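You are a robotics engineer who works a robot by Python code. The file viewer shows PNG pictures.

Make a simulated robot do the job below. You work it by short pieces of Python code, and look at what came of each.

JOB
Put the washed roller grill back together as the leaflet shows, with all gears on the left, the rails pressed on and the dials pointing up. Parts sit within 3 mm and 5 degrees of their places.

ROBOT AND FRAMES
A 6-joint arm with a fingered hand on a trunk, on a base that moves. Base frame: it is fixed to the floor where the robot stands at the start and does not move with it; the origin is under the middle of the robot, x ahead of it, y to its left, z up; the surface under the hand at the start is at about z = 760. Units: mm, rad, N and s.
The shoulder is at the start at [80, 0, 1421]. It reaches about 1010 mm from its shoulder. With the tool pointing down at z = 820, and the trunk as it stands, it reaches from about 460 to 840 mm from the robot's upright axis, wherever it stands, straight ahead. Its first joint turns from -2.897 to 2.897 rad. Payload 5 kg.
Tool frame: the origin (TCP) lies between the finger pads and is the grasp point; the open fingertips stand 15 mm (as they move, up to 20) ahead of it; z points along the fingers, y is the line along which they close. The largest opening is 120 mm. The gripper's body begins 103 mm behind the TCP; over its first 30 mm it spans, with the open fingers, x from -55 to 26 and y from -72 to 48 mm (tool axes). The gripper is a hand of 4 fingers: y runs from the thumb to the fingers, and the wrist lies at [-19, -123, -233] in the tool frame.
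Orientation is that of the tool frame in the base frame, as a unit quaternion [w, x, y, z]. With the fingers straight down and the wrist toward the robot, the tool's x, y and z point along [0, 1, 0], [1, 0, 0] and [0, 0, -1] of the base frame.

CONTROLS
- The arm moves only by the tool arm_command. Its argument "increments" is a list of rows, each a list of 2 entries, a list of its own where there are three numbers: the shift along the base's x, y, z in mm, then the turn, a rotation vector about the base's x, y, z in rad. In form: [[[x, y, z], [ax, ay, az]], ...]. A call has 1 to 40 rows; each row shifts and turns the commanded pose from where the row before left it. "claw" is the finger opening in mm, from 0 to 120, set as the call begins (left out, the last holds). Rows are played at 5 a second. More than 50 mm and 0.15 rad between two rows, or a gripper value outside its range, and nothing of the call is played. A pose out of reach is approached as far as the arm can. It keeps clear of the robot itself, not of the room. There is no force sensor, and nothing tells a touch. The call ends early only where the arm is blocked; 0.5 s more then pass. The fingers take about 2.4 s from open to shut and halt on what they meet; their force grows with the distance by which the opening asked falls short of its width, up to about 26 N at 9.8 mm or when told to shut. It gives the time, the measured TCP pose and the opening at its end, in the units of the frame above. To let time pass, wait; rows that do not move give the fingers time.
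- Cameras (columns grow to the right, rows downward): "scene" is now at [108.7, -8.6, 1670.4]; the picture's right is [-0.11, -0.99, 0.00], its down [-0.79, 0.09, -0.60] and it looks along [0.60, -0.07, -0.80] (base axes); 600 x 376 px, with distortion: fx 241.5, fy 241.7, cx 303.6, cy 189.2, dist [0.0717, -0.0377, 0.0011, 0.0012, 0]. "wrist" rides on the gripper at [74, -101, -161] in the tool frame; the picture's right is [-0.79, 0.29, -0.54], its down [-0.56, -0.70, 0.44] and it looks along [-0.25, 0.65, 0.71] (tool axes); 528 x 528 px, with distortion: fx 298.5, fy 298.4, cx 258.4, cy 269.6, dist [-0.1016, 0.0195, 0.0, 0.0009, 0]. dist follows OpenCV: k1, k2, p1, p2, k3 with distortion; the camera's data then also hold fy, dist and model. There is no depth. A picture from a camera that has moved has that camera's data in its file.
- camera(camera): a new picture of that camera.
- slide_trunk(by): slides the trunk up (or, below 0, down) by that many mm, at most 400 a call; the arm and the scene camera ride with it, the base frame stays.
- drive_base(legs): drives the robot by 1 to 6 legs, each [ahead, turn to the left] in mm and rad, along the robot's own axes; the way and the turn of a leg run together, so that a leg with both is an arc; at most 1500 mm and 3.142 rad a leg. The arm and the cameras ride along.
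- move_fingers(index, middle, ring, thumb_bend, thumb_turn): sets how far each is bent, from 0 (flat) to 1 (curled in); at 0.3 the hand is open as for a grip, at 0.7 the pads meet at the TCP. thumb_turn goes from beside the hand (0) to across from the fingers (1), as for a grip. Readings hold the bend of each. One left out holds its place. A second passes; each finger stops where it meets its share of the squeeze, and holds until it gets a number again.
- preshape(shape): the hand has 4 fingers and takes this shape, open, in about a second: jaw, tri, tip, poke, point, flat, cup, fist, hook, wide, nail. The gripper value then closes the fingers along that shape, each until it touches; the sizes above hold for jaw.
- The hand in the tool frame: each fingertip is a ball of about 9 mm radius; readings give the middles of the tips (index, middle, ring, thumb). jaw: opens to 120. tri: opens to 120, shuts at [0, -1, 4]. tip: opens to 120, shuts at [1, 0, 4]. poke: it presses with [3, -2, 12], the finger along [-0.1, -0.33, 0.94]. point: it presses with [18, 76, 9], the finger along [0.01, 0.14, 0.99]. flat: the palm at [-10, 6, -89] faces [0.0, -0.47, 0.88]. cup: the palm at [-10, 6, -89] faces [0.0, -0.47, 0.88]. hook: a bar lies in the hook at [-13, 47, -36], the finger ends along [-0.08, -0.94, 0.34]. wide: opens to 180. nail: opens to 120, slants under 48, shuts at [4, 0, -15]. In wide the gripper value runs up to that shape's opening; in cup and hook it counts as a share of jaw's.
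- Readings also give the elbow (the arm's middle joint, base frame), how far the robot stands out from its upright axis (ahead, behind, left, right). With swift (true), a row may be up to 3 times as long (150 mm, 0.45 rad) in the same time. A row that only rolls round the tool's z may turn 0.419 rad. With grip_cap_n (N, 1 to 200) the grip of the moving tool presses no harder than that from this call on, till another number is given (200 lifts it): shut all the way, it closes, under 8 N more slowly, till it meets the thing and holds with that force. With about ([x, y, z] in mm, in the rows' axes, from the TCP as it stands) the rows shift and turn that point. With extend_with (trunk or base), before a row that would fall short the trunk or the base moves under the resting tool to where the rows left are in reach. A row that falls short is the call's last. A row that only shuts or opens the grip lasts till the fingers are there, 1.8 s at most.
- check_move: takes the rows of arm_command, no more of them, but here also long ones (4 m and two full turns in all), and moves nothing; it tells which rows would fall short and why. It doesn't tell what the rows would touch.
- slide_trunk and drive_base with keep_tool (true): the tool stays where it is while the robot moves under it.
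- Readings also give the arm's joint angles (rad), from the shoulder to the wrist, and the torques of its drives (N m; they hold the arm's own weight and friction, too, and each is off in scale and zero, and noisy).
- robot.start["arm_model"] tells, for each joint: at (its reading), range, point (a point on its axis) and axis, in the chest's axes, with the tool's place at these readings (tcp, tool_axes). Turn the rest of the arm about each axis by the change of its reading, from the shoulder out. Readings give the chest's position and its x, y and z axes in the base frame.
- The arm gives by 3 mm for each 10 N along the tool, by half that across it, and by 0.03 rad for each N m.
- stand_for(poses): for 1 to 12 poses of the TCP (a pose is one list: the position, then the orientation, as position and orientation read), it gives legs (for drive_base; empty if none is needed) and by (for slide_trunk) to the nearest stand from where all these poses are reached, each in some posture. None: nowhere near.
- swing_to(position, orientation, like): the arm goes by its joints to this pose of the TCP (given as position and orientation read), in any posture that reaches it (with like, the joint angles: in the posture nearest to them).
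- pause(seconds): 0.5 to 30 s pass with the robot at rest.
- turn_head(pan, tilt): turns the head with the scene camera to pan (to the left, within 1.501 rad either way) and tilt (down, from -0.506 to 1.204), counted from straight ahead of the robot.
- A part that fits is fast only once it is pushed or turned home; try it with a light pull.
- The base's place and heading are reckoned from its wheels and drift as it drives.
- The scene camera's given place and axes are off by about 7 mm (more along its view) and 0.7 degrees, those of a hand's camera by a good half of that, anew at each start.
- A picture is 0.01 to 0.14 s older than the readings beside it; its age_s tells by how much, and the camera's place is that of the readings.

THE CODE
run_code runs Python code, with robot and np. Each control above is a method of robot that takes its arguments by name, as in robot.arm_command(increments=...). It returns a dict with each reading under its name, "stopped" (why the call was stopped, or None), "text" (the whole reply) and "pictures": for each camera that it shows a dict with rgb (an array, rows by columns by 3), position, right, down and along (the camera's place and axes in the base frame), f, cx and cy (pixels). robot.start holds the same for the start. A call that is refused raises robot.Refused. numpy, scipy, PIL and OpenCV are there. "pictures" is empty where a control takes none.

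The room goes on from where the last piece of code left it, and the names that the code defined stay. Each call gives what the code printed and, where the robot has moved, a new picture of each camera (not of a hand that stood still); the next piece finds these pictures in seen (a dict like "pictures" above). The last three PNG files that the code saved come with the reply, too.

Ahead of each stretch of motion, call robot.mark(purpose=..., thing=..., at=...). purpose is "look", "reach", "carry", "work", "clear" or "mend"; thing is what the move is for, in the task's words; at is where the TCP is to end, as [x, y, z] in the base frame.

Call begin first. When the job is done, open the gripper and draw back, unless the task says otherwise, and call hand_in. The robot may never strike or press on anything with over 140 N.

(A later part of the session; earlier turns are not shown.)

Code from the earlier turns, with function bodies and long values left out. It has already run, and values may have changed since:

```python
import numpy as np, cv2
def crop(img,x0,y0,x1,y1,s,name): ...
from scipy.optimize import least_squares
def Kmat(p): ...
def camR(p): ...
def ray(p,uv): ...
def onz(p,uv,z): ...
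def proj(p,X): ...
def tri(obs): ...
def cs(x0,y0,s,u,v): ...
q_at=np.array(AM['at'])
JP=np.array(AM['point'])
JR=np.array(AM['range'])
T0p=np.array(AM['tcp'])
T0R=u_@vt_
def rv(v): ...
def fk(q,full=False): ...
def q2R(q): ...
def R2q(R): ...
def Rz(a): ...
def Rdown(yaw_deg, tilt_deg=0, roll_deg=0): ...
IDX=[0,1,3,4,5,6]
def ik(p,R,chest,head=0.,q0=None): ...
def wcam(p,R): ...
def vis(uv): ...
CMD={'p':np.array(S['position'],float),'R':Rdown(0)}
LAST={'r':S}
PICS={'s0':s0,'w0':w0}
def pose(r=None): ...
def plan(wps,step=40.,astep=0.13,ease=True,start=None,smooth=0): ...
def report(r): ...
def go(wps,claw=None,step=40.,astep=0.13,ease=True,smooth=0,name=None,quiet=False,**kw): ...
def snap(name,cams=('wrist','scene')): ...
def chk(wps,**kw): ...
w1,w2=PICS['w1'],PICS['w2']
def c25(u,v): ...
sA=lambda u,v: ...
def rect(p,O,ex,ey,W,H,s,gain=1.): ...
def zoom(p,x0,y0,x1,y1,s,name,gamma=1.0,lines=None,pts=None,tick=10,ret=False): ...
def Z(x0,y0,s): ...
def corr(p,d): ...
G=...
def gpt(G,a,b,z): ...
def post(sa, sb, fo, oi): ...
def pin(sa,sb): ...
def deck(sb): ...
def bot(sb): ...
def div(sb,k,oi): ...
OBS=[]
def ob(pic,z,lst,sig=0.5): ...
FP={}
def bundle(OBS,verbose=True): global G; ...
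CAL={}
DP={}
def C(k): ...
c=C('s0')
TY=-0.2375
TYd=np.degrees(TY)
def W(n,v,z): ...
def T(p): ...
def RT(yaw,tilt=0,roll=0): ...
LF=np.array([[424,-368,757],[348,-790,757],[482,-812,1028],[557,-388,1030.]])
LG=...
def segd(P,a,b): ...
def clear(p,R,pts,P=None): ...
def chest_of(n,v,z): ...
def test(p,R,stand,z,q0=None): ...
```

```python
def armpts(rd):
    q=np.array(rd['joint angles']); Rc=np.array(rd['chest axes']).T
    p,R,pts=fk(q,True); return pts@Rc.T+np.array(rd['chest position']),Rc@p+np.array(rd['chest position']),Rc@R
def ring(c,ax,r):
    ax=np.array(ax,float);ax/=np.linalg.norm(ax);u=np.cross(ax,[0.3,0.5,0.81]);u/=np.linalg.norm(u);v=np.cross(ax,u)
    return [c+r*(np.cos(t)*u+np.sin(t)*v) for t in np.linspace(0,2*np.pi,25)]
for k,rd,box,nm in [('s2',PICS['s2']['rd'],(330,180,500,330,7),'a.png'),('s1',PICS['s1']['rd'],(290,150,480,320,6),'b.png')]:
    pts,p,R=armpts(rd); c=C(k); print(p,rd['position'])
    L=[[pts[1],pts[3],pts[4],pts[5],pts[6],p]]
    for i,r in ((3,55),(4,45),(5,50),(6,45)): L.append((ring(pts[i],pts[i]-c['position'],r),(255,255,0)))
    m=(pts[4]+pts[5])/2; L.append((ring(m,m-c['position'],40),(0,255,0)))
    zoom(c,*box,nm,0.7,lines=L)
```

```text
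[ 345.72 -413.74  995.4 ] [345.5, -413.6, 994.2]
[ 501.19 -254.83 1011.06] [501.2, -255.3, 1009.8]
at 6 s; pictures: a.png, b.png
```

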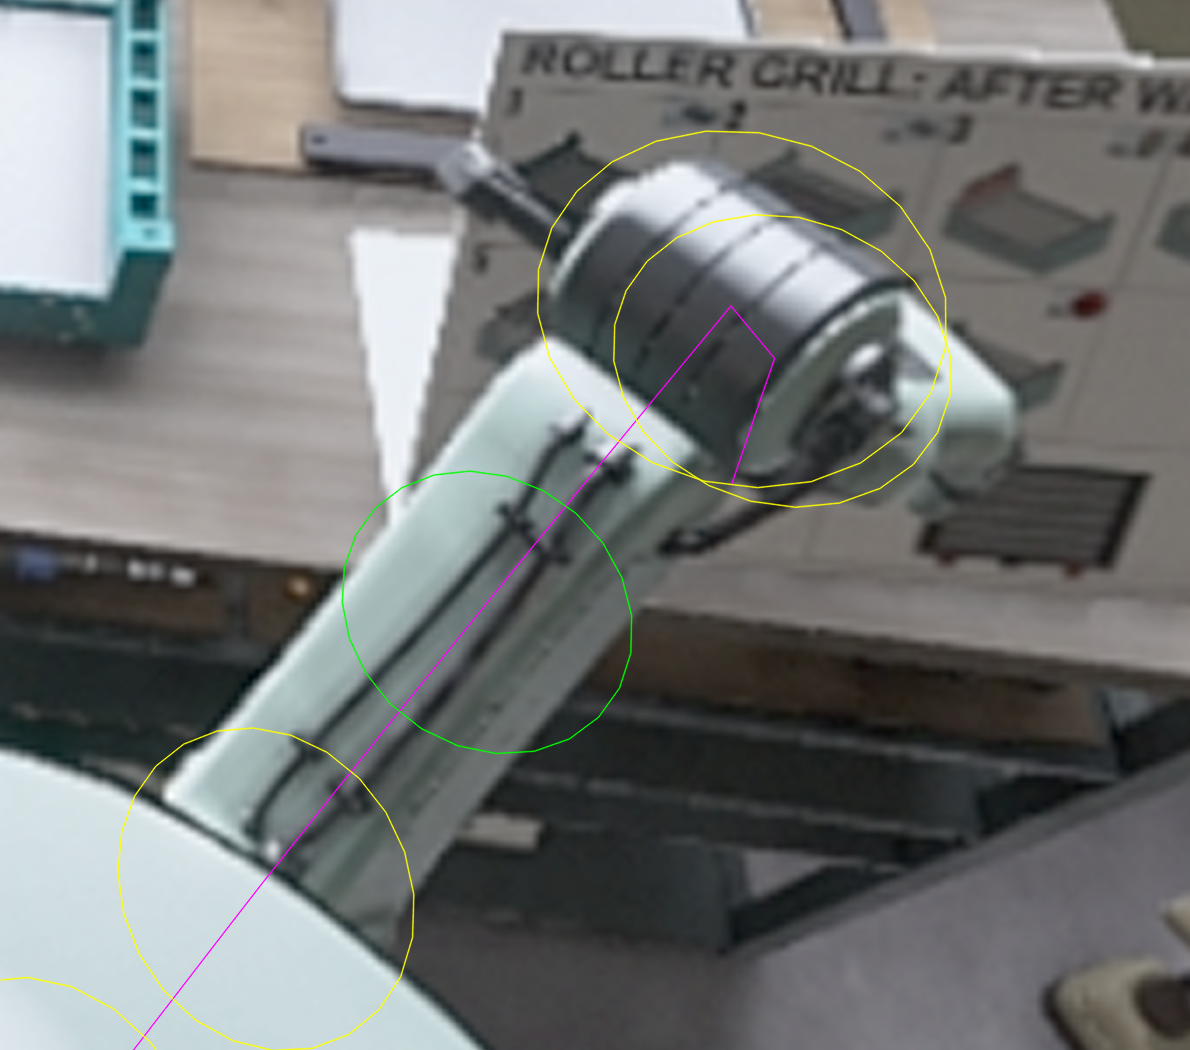

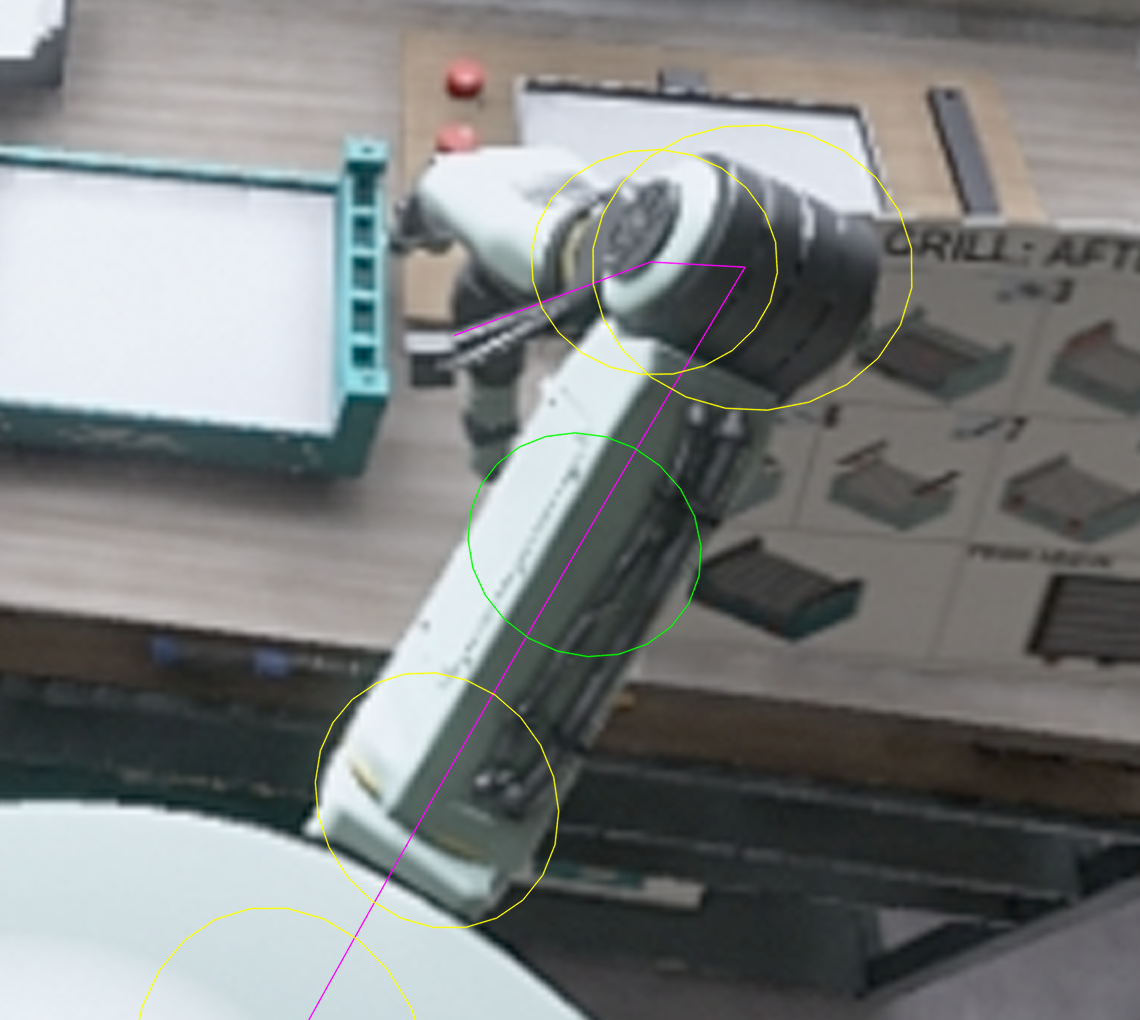

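```python
def clear(p,R,pts,P=None):
    P=LG if P is None else P; p=np.array(p); t=lambda x:p+R@np.array(x,float); m=(pts[4]+pts[5])/2
    return np.array([segd(P,pts[1],pts[3])-60,segd(P,pts[3],pts[4])-52,min(segd(P,pts[4],m)-46,segd(P,m,pts[5])-42),segd(P,pts[5],pts[6])-52,segd(P,pts[6],t([-15,-15,-95]))-52,segd(P,t([74,-101,-161]),t([20,-85,-175]))-30])
# closed-form position part for fast search
WT=T0R.T@(JP[5]-T0p); print(WT)
qq=q_at.copy(); qq[0]=0; 
def armplane(q2,q4):
    q=q_at.copy();q[0]=0;q[1]=q2;q[3]=q4; return fk(q,True)[2]
from scipy.interpolate import interp1d
q4s=np.linspace(0.0,2.57,120); tab=np.array([armplane(0,x) for x in q4s]); SH=tab[0,1].copy()
Dq=np.linalg.norm(tab[:,5]-SH,axis=1); print(Dq[:16], q4s[:16])
i0=Dq.argmax()
def fastarm(p,R,chest,head):
    Rc=Rz(head); w=Rc.T@(np.array(p)+R@WT-chest)-SH; d=np.linalg.norm(w)
    if d>Dq[i0] or d<Dq[-1]: return None
    q4=np.interp(-d,-Dq[i0:],q4s[i0:]); k=np.searchsorted(q4s,q4)-1; k=max(k,0); f=(q4-q4s[k])/(q4s[k+1]-q4s[k]); P=tab[k]*(1-f)+tab[k+1]*f-SH
    a0=np.arctan2(P[5,2],P[5,0]); a1=np.arctan2(w[2],np.hypot(w[0],w[1])); q2=a1-a0; h=np.arctan2(w[1],w[0])
    c,s=np.cos(q2),np.sin(q2); M=Rz(h)@np.array([[c,0,-s],[0,1,0],[s,0,c]])
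    pts=(P@M.T+SH)@Rc.T+chest; pts[6]=np.array(p)+R@(T0R.T@(JP[6]-T0p))
    fa=pts[5]-pts[4];ha=pts[6]-pts[5]; pitch=np.arccos(fa@ha/np.linalg.norm(fa)/np.linalg.norm(ha))
    return q4,pitch,pts
def nmax(h):
    P=np.array([(296,140),(250,230),(141,296),(100,340)]); h=np.radians(abs(h)); return 478-22-(P[:,0]*np.cos(h)+P[:,1]*np.sin(h)).max()
print([ (h,round(nmax(h))) for h in (0,10,20,30,45,60,90)])
def best(p,v,h,oris,zs=range(1100,1561,10),q4min=0.3,n=None):
    out=(-999,)
    n=nmax(h) if n is None else n
    for o in oris:
        R=RT(*o)
        for z in zs:
            r=fastarm(p,R,W(n,v,z),np.radians(h)+TY)
            if r is None or r[0]<q4min or r[1]>1.93: continue
            c=clear(p,R,r[2]).min()
            if c>out[0]: out=(round(c),o,z,round(r[0],2),round(r[1],2))
    return out
for v in (-400,-300,-200,-100,-50,0,50,100):
    print(v,[best(W(978,-378,772),v,0,[(0,t,r) for t in ts for r in rs]) for ts,rs in (((0,),(0,)),((-10,-5,0,5,10),(0,)),((0,5),(-15,)),((0,5),(-25,)))])
```

```text
[ -19.48 -122.9  -233.  ]
[747.09 747.88 748.58 749.2  749.74 750.18 750.54 750.81 751.   751.1  751.11 751.03 750.87 750.62 750.28 749.86] [0.   0.02 0.04 0.06 0.09 0.11 0.13 0.15 0.17 0.19 0.22 0.24 0.26 0.28 0.3  0.32]
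[(0, 160), (10, 140), (20, 130), (30, 124), (45, 117), (60, 112), (90, 116)]
-400 [(11, (0, 0, 0), 1430, np.float64(0.4), np.float64(0.54)), (17, (0, -10, 0), 1380, np.float64(0.38), np.float64(0.81)), (2, (0, 0, -15), 1420, np.float64(0.43), np.float64(0.62)), (-14, (0, 0, -25), 1400, np.float64(0.45), np.float64(0.73))]
-300 [(10, (0, 0, 0), 1420, np.float64(0.38), np.float64(0.56)), (23, (0, -10, 0), 1370, np.float64(0.32), np.float64(0.8)), (20, (0, 0, -15), 1430, np.float64(0.3), np.float64(0.49)), (7, (0, 0, -25), 1420, np.float64(0.32), np.float64(0.56))]
-200 [(-8, (0, 0, 0), 1380, np.float64(0.42), np.float64(0.67)), (10, (0, -5, 0), 1360, np.float64(0.31), np.float64(0.74)), (-5, (0, 5, -15), 1420, np.float64(0.42), np.float64(0.42)), (-12, (0, 5, -25), 1420, np.float64(0.42), np.float64(0.41))]
-100 [(-23, (0, 0, 0), 1310, np.float64(0.38), np.float64(0.8)), (-23, (0, 0, 0), 1310, np.float64(0.38), np.float64(0.8)), (-3, (0, 0, -15), 1360, np.float64(0.32), np.float64(0.56)), (-5, (0, 0, -25), 1130, np.float64(1.2), np.float64(1.27))]
-50 [(-39, (0, 0, 0), 1250, np.float64(0.4), np.float64(0.91)), (-36, (0, 10, 0), 1310, np.float64(0.33), np.float64(0.66)), (-9, (0, 0, -15), 1100, np.float64(1.05), np.float64(1.32)), (16, (0, 0, -25), 1100, np.float64(1.14), np.float64(1.28))]
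0 [(-41, (0, 0, 0), 1100, np.float64(0.58), np.float64(1.21)), (-36, (0, 10, 0), 1100, np.float64(0.87), np.float64(1.19)), (3, (0, 0, -15), 1100, np.float64(0.89), np.float64(1.24)), (29, (0, 0, -25), 1100, np.float64(1.01), np.float64(1.21))]
50 [(-999,), (-34, (0, 10, 0), 1100, np.float64(0.56), np.float64(1.08)), (9, (0, 0, -15), 1100, np.float64(0.65), np.float64(1.12)), (39, (0, 0, -25), 1100, np.float64(0.84), np.float64(1.11))]
100 [(-999,), (-999,), (8, (0, 5, -15), 1100, np.float64(0.39), np.float64(0.92)), (43, (0, 0, -25), 1100, np.float64(0.55), np.float64(0.96))]
at 6 s; pictures: none, as the robot has not moved
```

```python
def bestp(*a,**k):
    r=best(*a,**k); return tuple(float(x) if isinstance(x,np.floating) else x for x in r)
print('rail1')
for v in (-400,-300,-150,0,100,200):
    print(v,[bestp(W(753,-325,770),v,0,[(y,t,r) for t in ts for r in rs],zs=range(1100,1561,20)) for y,ts,rs in ((0,(0,-10,-20),(0,)),(0,(-10,-20,-30),(-20,)),(180,(0,10,20,-10,-20),(0,)))])
print('rail2')
for v in (-900,-800,-700,-600,-500,-400,-300):
    print(v,[bestp(W(895,-586,770),v,0,[(y,t,r) for t in ts for r in rs],zs=range(1100,1561,10)) for y,ts,rs in ((90,(0,-10,-20,10,20),(0,)),(-90,(0,-10,-20,10),(0,)),(90,(0,-10,-20,-30),(15,30)),(-90,(0,-10,-20,-30),(-15,-30)))])
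print('drill',T(onz(C('s0'),[(482,325),(500,350),(508,308),(540,318),(560,350)],30)))
```

```text
rail1
-400 [(-12, (0, -20, 0), 1560, 0.84, 0.9), (21, (0, -30, -20), 1540, 0.34, 1.02), (19, (180, -20, 0), 1520, 0.53, 1.43)]
-300 [(-11, (0, -20, 0), 1560, 0.84, 0.9), (5, (0, -30, -20), 1540, 0.61, 1.06), (34, (180, -20, 0), 1540, 0.37, 1.32)]
-150 [(-1, (0, -20, 0), 1560, 0.57, 0.82), (12, (0, -30, -20), 1540, 0.52, 0.93), (14, (180, -20, 0), 1500, 0.58, 1.48)]
0 [(-7, (0, -20, 0), 1480, 0.55, 0.99), (30, (0, -30, -20), 1160, 1.52, 1.9), (23, (180, -20, 0), 1440, 0.33, 1.44)]
100 [(-8, (0, -20, 0), 1400, 0.35, 1.04), (45, (0, -30, -20), 1100, 1.34, 1.88), (18, (180, -10, 0), 1220, 0.44, 1.93)]
200 [(-32, (0, -20, 0), 1100, 0.72, 1.67), (47, (0, -30, -20), 1100, 0.98, 1.67), (18, (180, -20, 0), 1100, 0.35, 1.88)]
rail2
-900 [(102, (90, 20, 0), 1140, 0.86, 1.54), (-27, (-90, -20, 0), 1220, 0.33, 1.64), (-999,), (-999,)]
-800 [(60, (90, 20, 0), 1270, 0.38, 1.42), (8, (-90, -20, 0), 1340, 0.33, 1.44), (17, (90, 0, 15), 1110, 0.34, 1.72), (-28, (-90, -30, -15), 1180, 0.37, 1.85)]
-700 [(22, (90, 20, 0), 1260, 0.39, 1.55), (30, (-90, -20, 0), 1400, 0.31, 1.3), (-23, (90, 0, 15), 1140, 0.34, 1.78), (-2, (-90, -30, -15), 1260, 0.37, 1.74)]
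-600 [(9, (90, -10, 0), 1340, 0.35, 1.39), (23, (-90, -20, 0), 1420, 0.42, 1.29), (-45, (90, -30, 15), 1120, 0.35, 1.88), (10, (-90, -20, -15), 1280, 0.34, 1.69)]
-500 [(9, (90, -20, 0), 1330, 0.39, 1.44), (23, (-90, -20, 0), 1420, 0.42, 1.24), (-47, (90, -30, 15), 1100, 0.3, 1.9), (11, (-90, -20, -15), 1280, 0.34, 1.64)]
-400 [(-1, (90, -20, 0), 1270, 0.35, 1.53), (30, (-90, -20, 0), 1400, 0.31, 1.17), (-999,), (-1, (-90, -10, -15), 1260, 0.34, 1.6)]
-300 [(-999,), (10, (-90, -20, 0), 1340, 0.33, 1.23), (-999,), (-28, (-90, 0, -15), 1220, 0.38, 1.56)]
drill [[  460.75  -979.6     30.  ]
 [  345.86 -1039.69    30.  ]
 [  574.09 -1161.38    30.  ]
 [  538.99 -1329.      30.  ]
 [  378.93 -1376.52    30.  ]]
at 6 s; pictures: none, as the robot has not moved
```

```python
def leafpts(x):
    O=np.array([x[0],x[1],x[2]]); ex=Rz(x[3])@[0,-1,0]; up=Rz(x[3])@[np.sin(x[4]),0,np.cos(x[4])]
    return np.array([O,O+ex*x[5],O+ex*x[5]+up*x[6],O+up*x[6]])
lo=[('s0',3,sA(195,212)),('s0',2,sA(1012,250)),('s0',0,sA(105,638)),('s0',1,sA(812,698)),('w2',3,c25(77,92)),('w2',2,c25(842,243)),('w2',0,c25(187,885)),('w1',0,c25(515,1200))]
def f(x):
    P=leafpts(x); return np.r_[np.concatenate([proj(C(k),P[i])[0]-uv for k,i,uv in lo]),(x[2]-757)/5]
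s=least_squares(f,[424,-368,757,-0.18,0.45,420,297]); print(s.x,s.fun); LF=leafpts(s.x); print(LF,T(LF))
LG=np.array([LF[0]*(1-a)*(1-b)+LF[1]*a*(1-b)+LF[2]*a*b+LF[3]*(1-a)*b for a in np.linspace(0,1,36) for b in np.linspace(0,1,25)])
GG=np.array([gpt(G,a,b,880) for a in np.linspace(-105,105,15) for b in (-165,-137,137,165)])
for v in (-3,30,60):
  for o in [(0,0,-25),(-8,0,-20),(-8,0,-15),(-10,0,-10),(-8,5,-20)]:
    for z in (1150,1100,1060):
        R=RT(*o); p=W(978,-378,770); out=[]
        for dz in (0,40,80):
            r=fastarm(p+[0,0,dz],R,W(158,v,z+dz),TY)
            if r is None: break
            out.append(round(clear(p+[0,0,dz],R,r[2]).min()))
        if out:
            r=fastarm(p,R,W(158,v,z),TY); print(v,o,z,round(r[0],2),out,'grill',round(clear(p,R,r[2],GG).min()))
```

```text
[ 423.59 -367.63  755.67   -0.2     0.52  421.16  302.  ] [ 0.08 -1.71  0.44 -0.16 -0.35 -0.01 -0.52 -0.07 -0.03  0.31  0.06 -0.07 -0.66  0.25  0.75  0.66 -0.27]
[[ 423.59 -367.63  755.67]
 [ 341.2  -780.65  755.67]
 [ 488.03 -809.94 1017.93]
 [ 570.43 -396.92 1017.93]] [[ 498.19 -257.65  755.67]
 [ 515.29 -678.46  755.67]
 [ 664.89 -672.39 1017.93]
 [ 647.8  -251.57 1017.93]]
-3 (0, 0, -25) 1150 0.94 [18, 8, 0] grill 13
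-3 (0, 0, -25) 1100 1.01 [25, 15, 4] grill -10
-3 (0, 0, -25) 1060 1.04 [30, 19, 9] grill -13
-3 (-8, 0, -20) 1150 0.87 [16, 6, -2] grill 22
-3 (-8, 0, -20) 1100 0.94 [23, 12, 2] grill -6
-3 (-8, 0, -20) 1060 0.98 [28, 17, 7] grill -15
-3 (-8, 0, -15) 1150 0.83 [2, -9, -15] grill 35
-3 (-8, 0, -15) 1100 0.9 [9, -2, -12] grill 8
-3 (-8, 0, -15) 1060 0.93 [15, 4, -8] grill -3
-3 (-10, 0, -10) 1150 0.78 [-10, -20, -22] grill 47
-3 (-10, 0, -10) 1100 0.85 [-2, -13, -24] grill 20
-3 (-10, 0, -10) 1060 0.89 [4, -8, -19] grill 8
-3 (-8, 5, -20) 1150 0.98 [15, 5, -3] grill 11
-3 (-8, 5, -20) 1100 1.05 [22, 11, 1] grill -6
-3 (-8, 5, -20) 1060 1.09 [28, 17, 5] grill -5
30 (0, 0, -25) 1150 0.82 [24, 14, 9] grill 23
30 (0, 0, -25) 1100 0.9 [31, 20, 10] grill -10
30 (0, 0, -25) 1060 0.94 [37, 26, 14] grill -25
30 (-8, 0, -20) 1150 0.74 [21, 11, 9] grill 36
30 (-8, 0, -20) 1100 0.82 [29, 18, 8] grill 1
30 (-8, 0, -20) 1060 0.86 [34, 23, 12] grill -20
30 (-8, 0, -15) 1150 0.67 [7, -4, 0] grill 52
30 (-8, 0, -15) 1100 0.76 [14, 3, -7] grill 16
30 (-8, 0, -15) 1060 0.81 [20, 8, -3] grill -4
30 (-10, 0, -10) 1150 0.6 [-6, -16, -1] grill 69
30 (-10, 0, -10) 1100 0.7 [2, -9, -16] grill 31
30 (-10, 0, -10) 1060 0.74 [8, -4, -16] grill 10
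30 (-8, 5, -20) 1150 0.87 [21, 11, 5] grill 17
30 (-8, 5, -20) 1100 0.95 [29, 17, 7] grill -11
30 (-8, 5, -20) 1060 0.99 [34, 23, 11] grill -20
60 (0, 0, -25) 1150 0.67 [28, 20, 20] grill 41
60 (0, 0, -25) 1100 0.77 [36, 24, 16] grill 4
60 (0, 0, -25) 1060 0.82 [41, 29, 18] grill -21
60 (-8, 0, -20) 1150 0.56 [25, 16, 25] grill 61
60 (-8, 0, -20) 1100 0.68 [33, 22, 15] grill 20
60 (-8, 0, -20) 1060 0.73 [38, 26, 16] grill -7
60 (-8, 0, -15) 1150 0.45 [7, 4, 24] grill 84
60 (-8, 0, -15) 1100 0.59 [17, 5, 5] grill 39
60 (-8, 0, -15) 1060 0.65 [22, 11, 1] grill 12
60 (-10, 0, -10) 1100 0.48 [3, -8, 4] grill 62
60 (-10, 0, -10) 1060 0.55 [9, -3, -7] grill 33
60 (-8, 5, -20) 1150 0.74 [26, 18, 13] grill 30
60 (-8, 5, -20) 1100 0.83 [33, 22, 13] grill -3
60 (-8, 5, -20) 1060 0.87 [38, 26, 15] grill -24
at 6 s; pictures: none, as the robot has not moved
```

```python
for v in (-400,-350,-300,-250,-200):
    print(v,[bestp(W(978,-378,772),v,0,[(0,t,r)],zs=range(1300,1500,4)) for t,r in ((0,0),(-5,0),(-5,-8))])
def seq(poses,q0=None,verbose=True):
    q=q0; out=[]
    for p,R,st,z in poses:
        n,v,h=st; q,e,pts=ik(p,R,W(n,v,z),np.radians(h)+TY,q); out.append(q.copy())
        if verbose: print(T(p).round(),z,q[IDX],'e',round(e,1),'leaf',round(clear(p,R,pts).min()),'grill',round(clear(p,R,pts,GG).min()),'elbow',T(pts[3]).round())
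    return out
Rg=RT(-8,-3,-20)
for st in [(158,60,0)]:
    ps=[(W(978,-378,770),Rg,st,1130),(W(978,-340,820),Rg,st,1180),(W(950,-200,960),Rg,st,1320),(W(800,0,960),Rg,st,1450)]
    for a,(n,v) in zip((30,60,90,120,150,180),((760,60),(700,80),(640,80),(560,70),(470,55),(400,44))):
        ps.append((W(n,v,950),Rz(np.radians(a))@Rg,st,1560))
    for n in (385,450,520,585): ps.append((W(n,44,825),Rz(np.pi)@Rg,st,1560))
    seq(ps,np.array([0.3,0.8,0,0.6,0.5,-1,-0.5]))
```

```text
-400 [(23, (0, 0, 0), 1432, 0.36, 0.52), (31, (0, -5, 0), 1412, 0.32, 0.63), (24, (0, -5, -8), 1408, 0.38, 0.68)]
-350 [(19, (0, 0, 0), 1428, 0.39, 0.54), (27, (0, -5, 0), 1408, 0.35, 0.65), (31, (0, -5, -8), 1412, 0.33, 0.63)]
-300 [(19, (0, 0, 0), 1420, 0.38, 0.56), (28, (0, -5, 0), 1400, 0.32, 0.66), (33, (0, -5, -8), 1408, 0.3, 0.62)]
-250 [(23, (0, 0, 0), 1408, 0.31, 0.56), (24, (0, -5, 0), 1384, 0.32, 0.69), (27, (0, -5, -8), 1396, 0.32, 0.64)]
-200 [(12, (0, 0, 0), 1384, 0.35, 0.64), (17, (0, -5, 0), 1360, 0.31, 0.74), (18, (0, -5, -8), 1376, 0.35, 0.68)]
[ 978. -378.  770.] 1130 [ 0.51  1.18  0.47 -0.07 -0.98 -0.46] e 0.0 leaf 26 grill 70 elbow [ 579. -132. 1012.]
[ 978. -340.  820.] 1180 [ 0.47  1.07  0.72 -0.1  -1.11 -0.42] e 0.0 leaf 45 grill 77 elbow [ 573. -109. 1018.]
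[ 950. -200.  960.] 1320 [ 0.29  0.8   1.26 -0.2  -1.41 -0.29] e 0.0 leaf 147 grill 140 elbow [ 545.  -31. 1065.]
[800.   0. 960.] 1450 [-0.04  0.26  1.79 -0.39 -1.49 -0.01] e 0.0 leaf 258 grill 156 elbow [ 381.   66. 1067.]
[760.  60. 950.] 1560 [-0.04  0.04  1.72 -0.09 -1.09 -0.43] e 0.0 leaf 286 grill 145 elbow [ 293.   62. 1155.]
[700.  80. 950.] 1560 [ 0.08 -0.08  1.86  0.34 -1.18 -1.13] e 0.0 leaf 270 grill 140 elbow [ 242.   60. 1151.]
[640.  80. 950.] 1560 [ 0.24 -0.11  1.88  0.63 -1.51 -1.74] e 0.0 leaf 241 grill 146 elbow [ 231.   62. 1151.]
[560.  70. 950.] 1560 [ 0.36 -0.13  1.9   0.69 -1.9  -2.24] e 0.0 leaf 223 grill 161 elbow [ 224.   65. 1151.]
[470.  55. 950.] 1560 [ 0.34 -0.28  1.97  0.52 -2.01 -2.74] e 53.6 leaf 212 grill 190 elbow [ 168.   85. 1158.]
[400.  44. 950.] 1560 [ 0.07 -0.44  2.08  0.3  -2.01 -3.  ] e 100.2 leaf 211 grill 202 elbow [ 100.   69. 1175.]
[385.  44. 825.] 1560 [ 0.07 -0.27  1.71  0.27 -2.01 -3.  ] e 73.8 leaf 179 grill 121 elbow [ 165.   65. 1158.]
[450.  44. 825.] 1560 [ 0.09 -0.13  1.57  0.29 -2.01 -3.  ] e 69.5 leaf 147 grill 70 elbow [ 224.   61. 1151.]
[520.  44. 825.] 1560 [ 0.1   0.04  1.4   0.3  -2.01 -3.  ] e 66.0 leaf 130 grill 46 elbow [ 293.   54. 1155.]
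[585.  44. 825.] 1560 [ 0.1   0.2   1.22  0.31 -1.98 -3.  ] e 65.5 leaf 134 grill 46 elbow [ 355.   48. 1168.]
at 6 s; pictures: none, as the robot has not moved
```

```python
Rg=RT(0,-4,0)
for st in [(160,-330,0)]:
    ps=[(W(978,-378,770),Rg,st,1408),(W(978,-378,770),Rg,st,1400),(W(978,-378,770),Rg,st,1390),(W(978,-378,922),Rg,st,1560),(W(960,-200,1010),Rg,st,1560),(W(860,-60,1010),Rz(0.3)@Rg,st,1560)]
    for a,(n,v) in zip((45,70,95,120,150,180),((760,30),(690,70),(620,90),(550,90),(470,70),(390,44))):
        ps.append((W(n,v,980),Rz(np.radians(a))@Rg,st,1560))
    for n in (385,450,520,585): ps.append((W(n,44,825),Rz(np.pi)@Rg,st,1470))
    seq(ps,np.array([0.1,0.8,0,0.6,0.,-1,0]))
```

```text
[ 978. -378.  770.] 1408 [ 0.11  0.85  0.35  0.1  -0.63 -0.17] e 0.0 leaf 24 grill 182 elbow [ 570. -365. 1169.]
[ 978. -378.  770.] 1400 [ 0.11  0.81  0.46  0.09 -0.7  -0.16] e 0.0 leaf 9 grill 182 elbow [ 560. -364. 1147.]
[ 978. -378.  770.] 1390 [ 0.11  0.78  0.56  0.08 -0.76 -0.15] e 0.0 leaf -5 grill 182 elbow [ 552. -363. 1128.]
[ 978. -378.  922.] 1560 [ 0.11  0.85  0.35  0.1  -0.63 -0.17] e 0.0 leaf 168 grill 262 elbow [ 570. -365. 1321.]
[ 960. -200. 1010.] 1560 [-0.18  1.12  0.03 -0.16 -0.67  0.27] e 45.0 leaf 266 grill 236 elbow [ 617. -262. 1416.]
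[ 860.  -60. 1010.] 1560 [-0.39  1.1   0.03 -0.07 -0.73  0.12] e 86.7 leaf 234 grill 181 elbow [ 592. -184. 1411.]
[760.  30. 980.] 1560 [-0.52  1.04  0.03  0.29 -0.72 -0.48] e 100.0 leaf 243 grill 171 elbow [ 563. -147. 1388.]
[690.  70. 980.] 1560 [-0.57  1.03  0.03  0.54 -0.87 -1.  ] e 104.2 leaf 266 grill 180 elbow [ 550. -131. 1383.]
[620.  90. 980.] 1560 [-0.63  1.01  0.03  0.65 -1.06 -1.39] e 104.5 leaf 263 grill 167 elbow [ 536. -114. 1378.]
[550.  90. 980.] 1560 [-0.71  1.    0.03  0.66 -1.26 -1.7 ] e 106.8 leaf 257 grill 165 elbow [ 517.  -94. 1373.]
[470.  70. 980.] 1560 [-0.82  0.98  0.03  0.59 -1.47 -2.02] e 114.7 leaf 254 grill 169 elbow [ 485.  -68. 1364.]
[390.  44. 980.] 1560 [-0.99  0.95  0.03  0.48 -1.63 -2.3 ] e 127.7 leaf 277 grill 161 elbow [ 435.  -36. 1354.]
[385.  44. 825.] 1470 [-0.99  0.86  0.03  0.49 -1.49 -2.35] e 99.9 leaf 233 grill 56 elbow [ 423.  -50. 1235.]
[450.  44. 825.] 1470 [-0.89  0.9   0.03  0.45 -1.51 -2.42] e 77.3 leaf 208 grill 50 elbow [ 456.  -65. 1246.]
[520.  44. 825.] 1470 [-0.79  0.93  0.03  0.4  -1.51 -2.49] e 49.0 leaf 193 grill 73 elbow [ 486.  -81. 1258.]
[585.  44. 825.] 1470 [-0.72  0.96  0.03  0.37 -1.5  -2.55] e 19.6 leaf 195 grill 77 elbow [ 509.  -96. 1270.]
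at 6 s; pictures: none, as the robot has not moved
```

```python
JR[3,0]=0.24
st=(163,-320,0)
ps=[(W(978,-378,770),Rg,st,1410),(W(978,-378,920),Rg,st,1560),(W(940,-220,960),Rg,st,1560),(W(850,-70,980),Rz(0.3)@Rg,st,1560)]
for a,(n,v) in zip((45,70,95,120,150,180),((760,30),(690,70),(620,90),(550,90),(470,70),(390,44))):
    ps.append((W(n,v,980),Rz(np.radians(a))@Rg,st,1560))
for n in (385,450,520,585): ps.append((W(n,44,825),Rz(np.pi)@Rg,st,1460))
_=seq(ps,np.array([0.1,0.8,0,0.6,0.,-1,0]))
def legs_to(n,v,h,r=110,fin=45):
    x,y,hd=LAST['r']['robot x, y, heading']; n0,v0,_=T([x,y,0]); h0=hd-TY; print(n0,v0,np.degrees(h0))
legs_to(0,0,0)
chk([((430,-300,1010),Rdown(-45,0,-2)),((560,-40,1020),Rdown(0))])
```

```text
[ 978. -378.  770.] 1410 [ 0.12  0.84  0.37  0.11 -0.64 -0.19] e 0.0 leaf 23 grill 182 elbow [ 570. -360. 1167.]
[ 978. -378.  920.] 1560 [ 0.12  0.84  0.37  0.11 -0.64 -0.19] e 0.0 leaf 165 grill 261 elbow [ 570. -360. 1317.]
[ 940. -220.  960.] 1560 [-0.14  0.58  0.98 -0.09 -1.    0.16] e 0.0 leaf 138 grill 196 elbow [ 497. -285. 1242.]
[850. -70. 980.] 1560 [-0.37  0.44  1.29 -0.04 -1.15  0.08] e 0.0 leaf 151 grill 149 elbow [ 436. -245. 1207.]
[760.  30. 980.] 1560 [-0.52  0.37  1.39  0.15 -1.2  -0.28] e 0.0 leaf 178 grill 171 elbow [ 403. -229. 1195.]
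[690.  70. 980.] 1560 [-0.58  0.34  1.43  0.34 -1.31 -0.65] e 0.0 leaf 192 grill 180 elbow [ 388. -224. 1190.]
[620.  90. 980.] 1560 [-0.65  0.33  1.46  0.48 -1.47 -0.99] e 0.0 leaf 205 grill 167 elbow [ 377. -219. 1187.]
[550.  90. 980.] 1560 [-0.72  0.31  1.49  0.57 -1.66 -1.29] e 0.0 leaf 221 grill 165 elbow [ 363. -215. 1183.]
[470.  70. 980.] 1560 [-0.82  0.26  1.55  0.59 -1.9  -1.63] e 0.0 leaf 246 grill 193 elbow [ 341. -215. 1177.]
[390.  44. 980.] 1560 [-1.    0.18  1.62  0.55 -2.01 -1.94] e 28.0 leaf 277 grill 248 elbow [ 303. -227. 1166.]
[385.  44. 825.] 1460 [-1.    0.19  1.49  0.52 -1.97 -2.01] e 0.0 leaf 232 grill 143 elbow [ 305. -224. 1068.]
[450.  44. 825.] 1460 [-0.89  0.29  1.35  0.48 -1.98 -2.14] e 0.0 leaf 208 grill 108 elbow [ 340. -201. 1081.]
[520.  44. 825.] 1460 [-0.79  0.42  1.15  0.43 -1.97 -2.27] e 0.0 leaf 187 grill 91 elbow [ 386. -177. 1105.]
[585.  44. 825.] 1460 [-0.71  0.58  0.88  0.38 -1.9  -2.39] e 0.0 leaf 171 grill 77 elbow [ 438. -153. 1141.]
4.566926547898401 -2.289799534042402 13.550451854843969
13 every row is in reach
fingertips at the last pose, as now bent (base frame): [[628.0, -32.0, 1016.0], [629.0, -54.0, 1015.0], [629.0, -76.0, 1020.0], [491.0, -40.0, 1018.0]]
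at 6 s; pictures: scene, wrist
```

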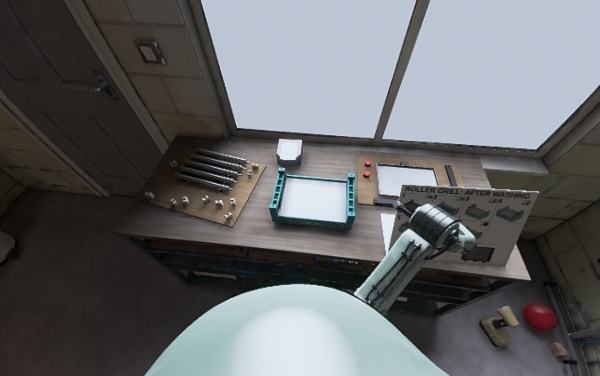

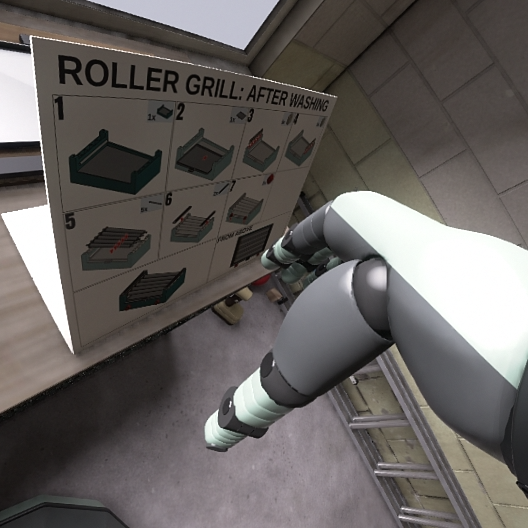

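```python
def sync(r):
    LAST['r']=r; p,R=pose(r); CMD['p']=p; CMD['R']=R; print(r['time'],'stop',r['stopped'],'pos',p,T(p),'base',r['robot x, y, heading'],'chest',r['chest position'],'q',r['joint angles'])
def trunk(by,keep=False):
    z0=LAST['r']['chest position'][2]
    r=robot.slide_trunk(by=float(by),keep_tool=keep) if keep else robot.slide_trunk(by=float(by))
    LAST['r']=r
    if not keep: CMD['p']=CMD['p']+[0,0,r['chest position'][2]-z0]
    report(r); return r
robot.mark(purpose='reach',thing='drip tray',at=W(978,-378,920).tolist())
go([((430,-300,1010),Rdown(-45,0,-2)),((560,-40,1020),Rdown(0))],smooth=1)
trunk(135)
r=robot.drive_base(legs=[[54,np.radians(-103.55)],[209,0],[125.7,np.pi/2],[36,0]]); sync(r); print(r['text'])
snap('3')
```

```text
t 9.0 pos [ 558.9  -38.  1019.1] err [-1.1  2.  -0.9] aerr deg [-0.   -0.16  0.16] w 119.4 stop None
  q [0.159, 0.164, 0.0, 2.243, 0.098, -1.766, -0.11] tq [1.03, 14.39, 0.4, 8.08, 0.25, 1.36, 0.28] chest [-0.6, 0.8, 1421.2] elbow [185.4, -14.9, 1024.6]
t 11.2 pos [ 560.   -38.8 1152.6] err [ 0.   1.2 -1. ] aerr deg [ 0.08 -0.08 -0.  ] w 119.4 stop None
  q [0.161, 0.162, 0.0, 2.243, 0.101, -1.763, -0.108] tq [0.51, 14.44, -0.12, 8.29, 0.18, 1.17, 0.2] chest [0.6, 0.6, 1554.8] elbow [185.0, -13.2, 1160.4]
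23.8 stop None pos [ 611.5 -507.5 1153.6] [ 713.74 -349.38 1153.6 ] base [74.7, -345.8, -0.23] chest [75.8, -346.1, 1555.2] q [0.161, 0.166, 0.0, 2.243, 0.099, -1.766, -0.108]
time: 23.8
position: [611.5, -507.5, 1153.6]
orientation: [0.0, 0.782, 0.623, 0.002]
width: 119.4
shape: jaw
bend: [0.3, 0.3, 0.3, 0.3, 0.97]
fingertips: [[8.3, 68.3, 3.7], [-14.3, 68.9, 4.4], [-35.6, 69.6, -0.5], [0.7, -68.4, 2.2]]
joint angles: [0.161, 0.166, 0.0, 2.243, 0.099, -1.766, -0.108]
joint torques: [1.23, 15.07, -0.1, 7.56, 0.16, 1.25, 0.12]
elbow: [250.5, -404.9, 1160.0]
trunk travel left (down, up): [-835.0, 5.0]
robot x, y, heading: [74.7, -345.8, -0.23]
stands out: [651.0, 296.0, 338.0, 338.0]
chest position: [75.8, -346.1, 1555.2]
chest axes: [[0.9743, -0.2255, 0.0003], [0.2255, 0.9743, 0.0002], [-0.0003, -0.0001, 1.0]]
head pan, tilt: [-0.11, 0.925]
at 24 s; pictures: scene, wrist
```

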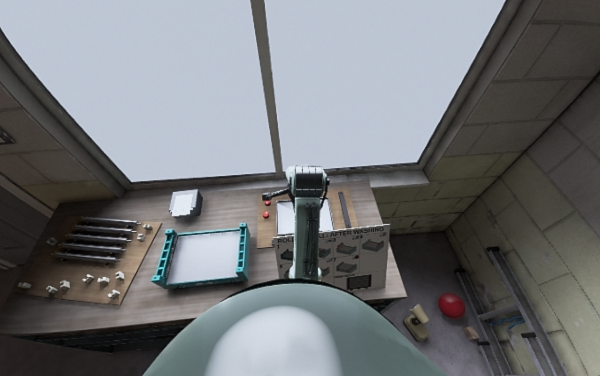

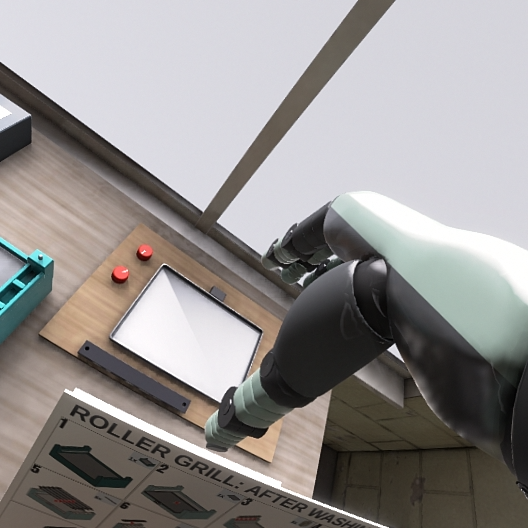

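```python
def glines(G):
    L=[]
    for sa in(-1,1):
        for sb in(-1,1):
            L.append([post(sa,sb,*k)(G) for k in ('eo','mo','mi','ei','eo')]); p=pin(sa,sb)(G); L.append([p,p-[0,0,G['zpin']-G['zp']]])
    bc=(G['Bo']+G['Bi'])/2
    for sb in(-1,1):
        for k in range(5):
            a=(k-2)*G['pitch']; L.append([gpt(G,a+i*G['pa']/2,sb*bc+j*G['pb']/2,G['zw']) for i,j in((-1,-1),(1,-1),(1,1),(-1,1),(-1,-1))])
    L.append([deck(1)(G),deck(-1)(G)]); L.append([bot(1)(G),bot(-1)(G)])
    return L
print(T([74.7,-345.8,0]))
zoom(C('w3'),0,200,300,470,5,'a.png',0.8,lines=glines(G)+[[FP['tray_BL'],FP['tray_BR']],list(LF)+[LF[0]]],pts=[FP[k] for k in ('dialA','dialB','rail1_holeL','matR_BL')])
zoom(C('s3'),140,180,400,310,5.5,'b.png',0.8,lines=glines(G)+[[FP['tray_BL'],FP['tray_BR']],list(LF)+[LF[0]]])
```

```text
[ 153.96 -318.52    0.  ]
at 24 s; pictures: a.png, b.png
```

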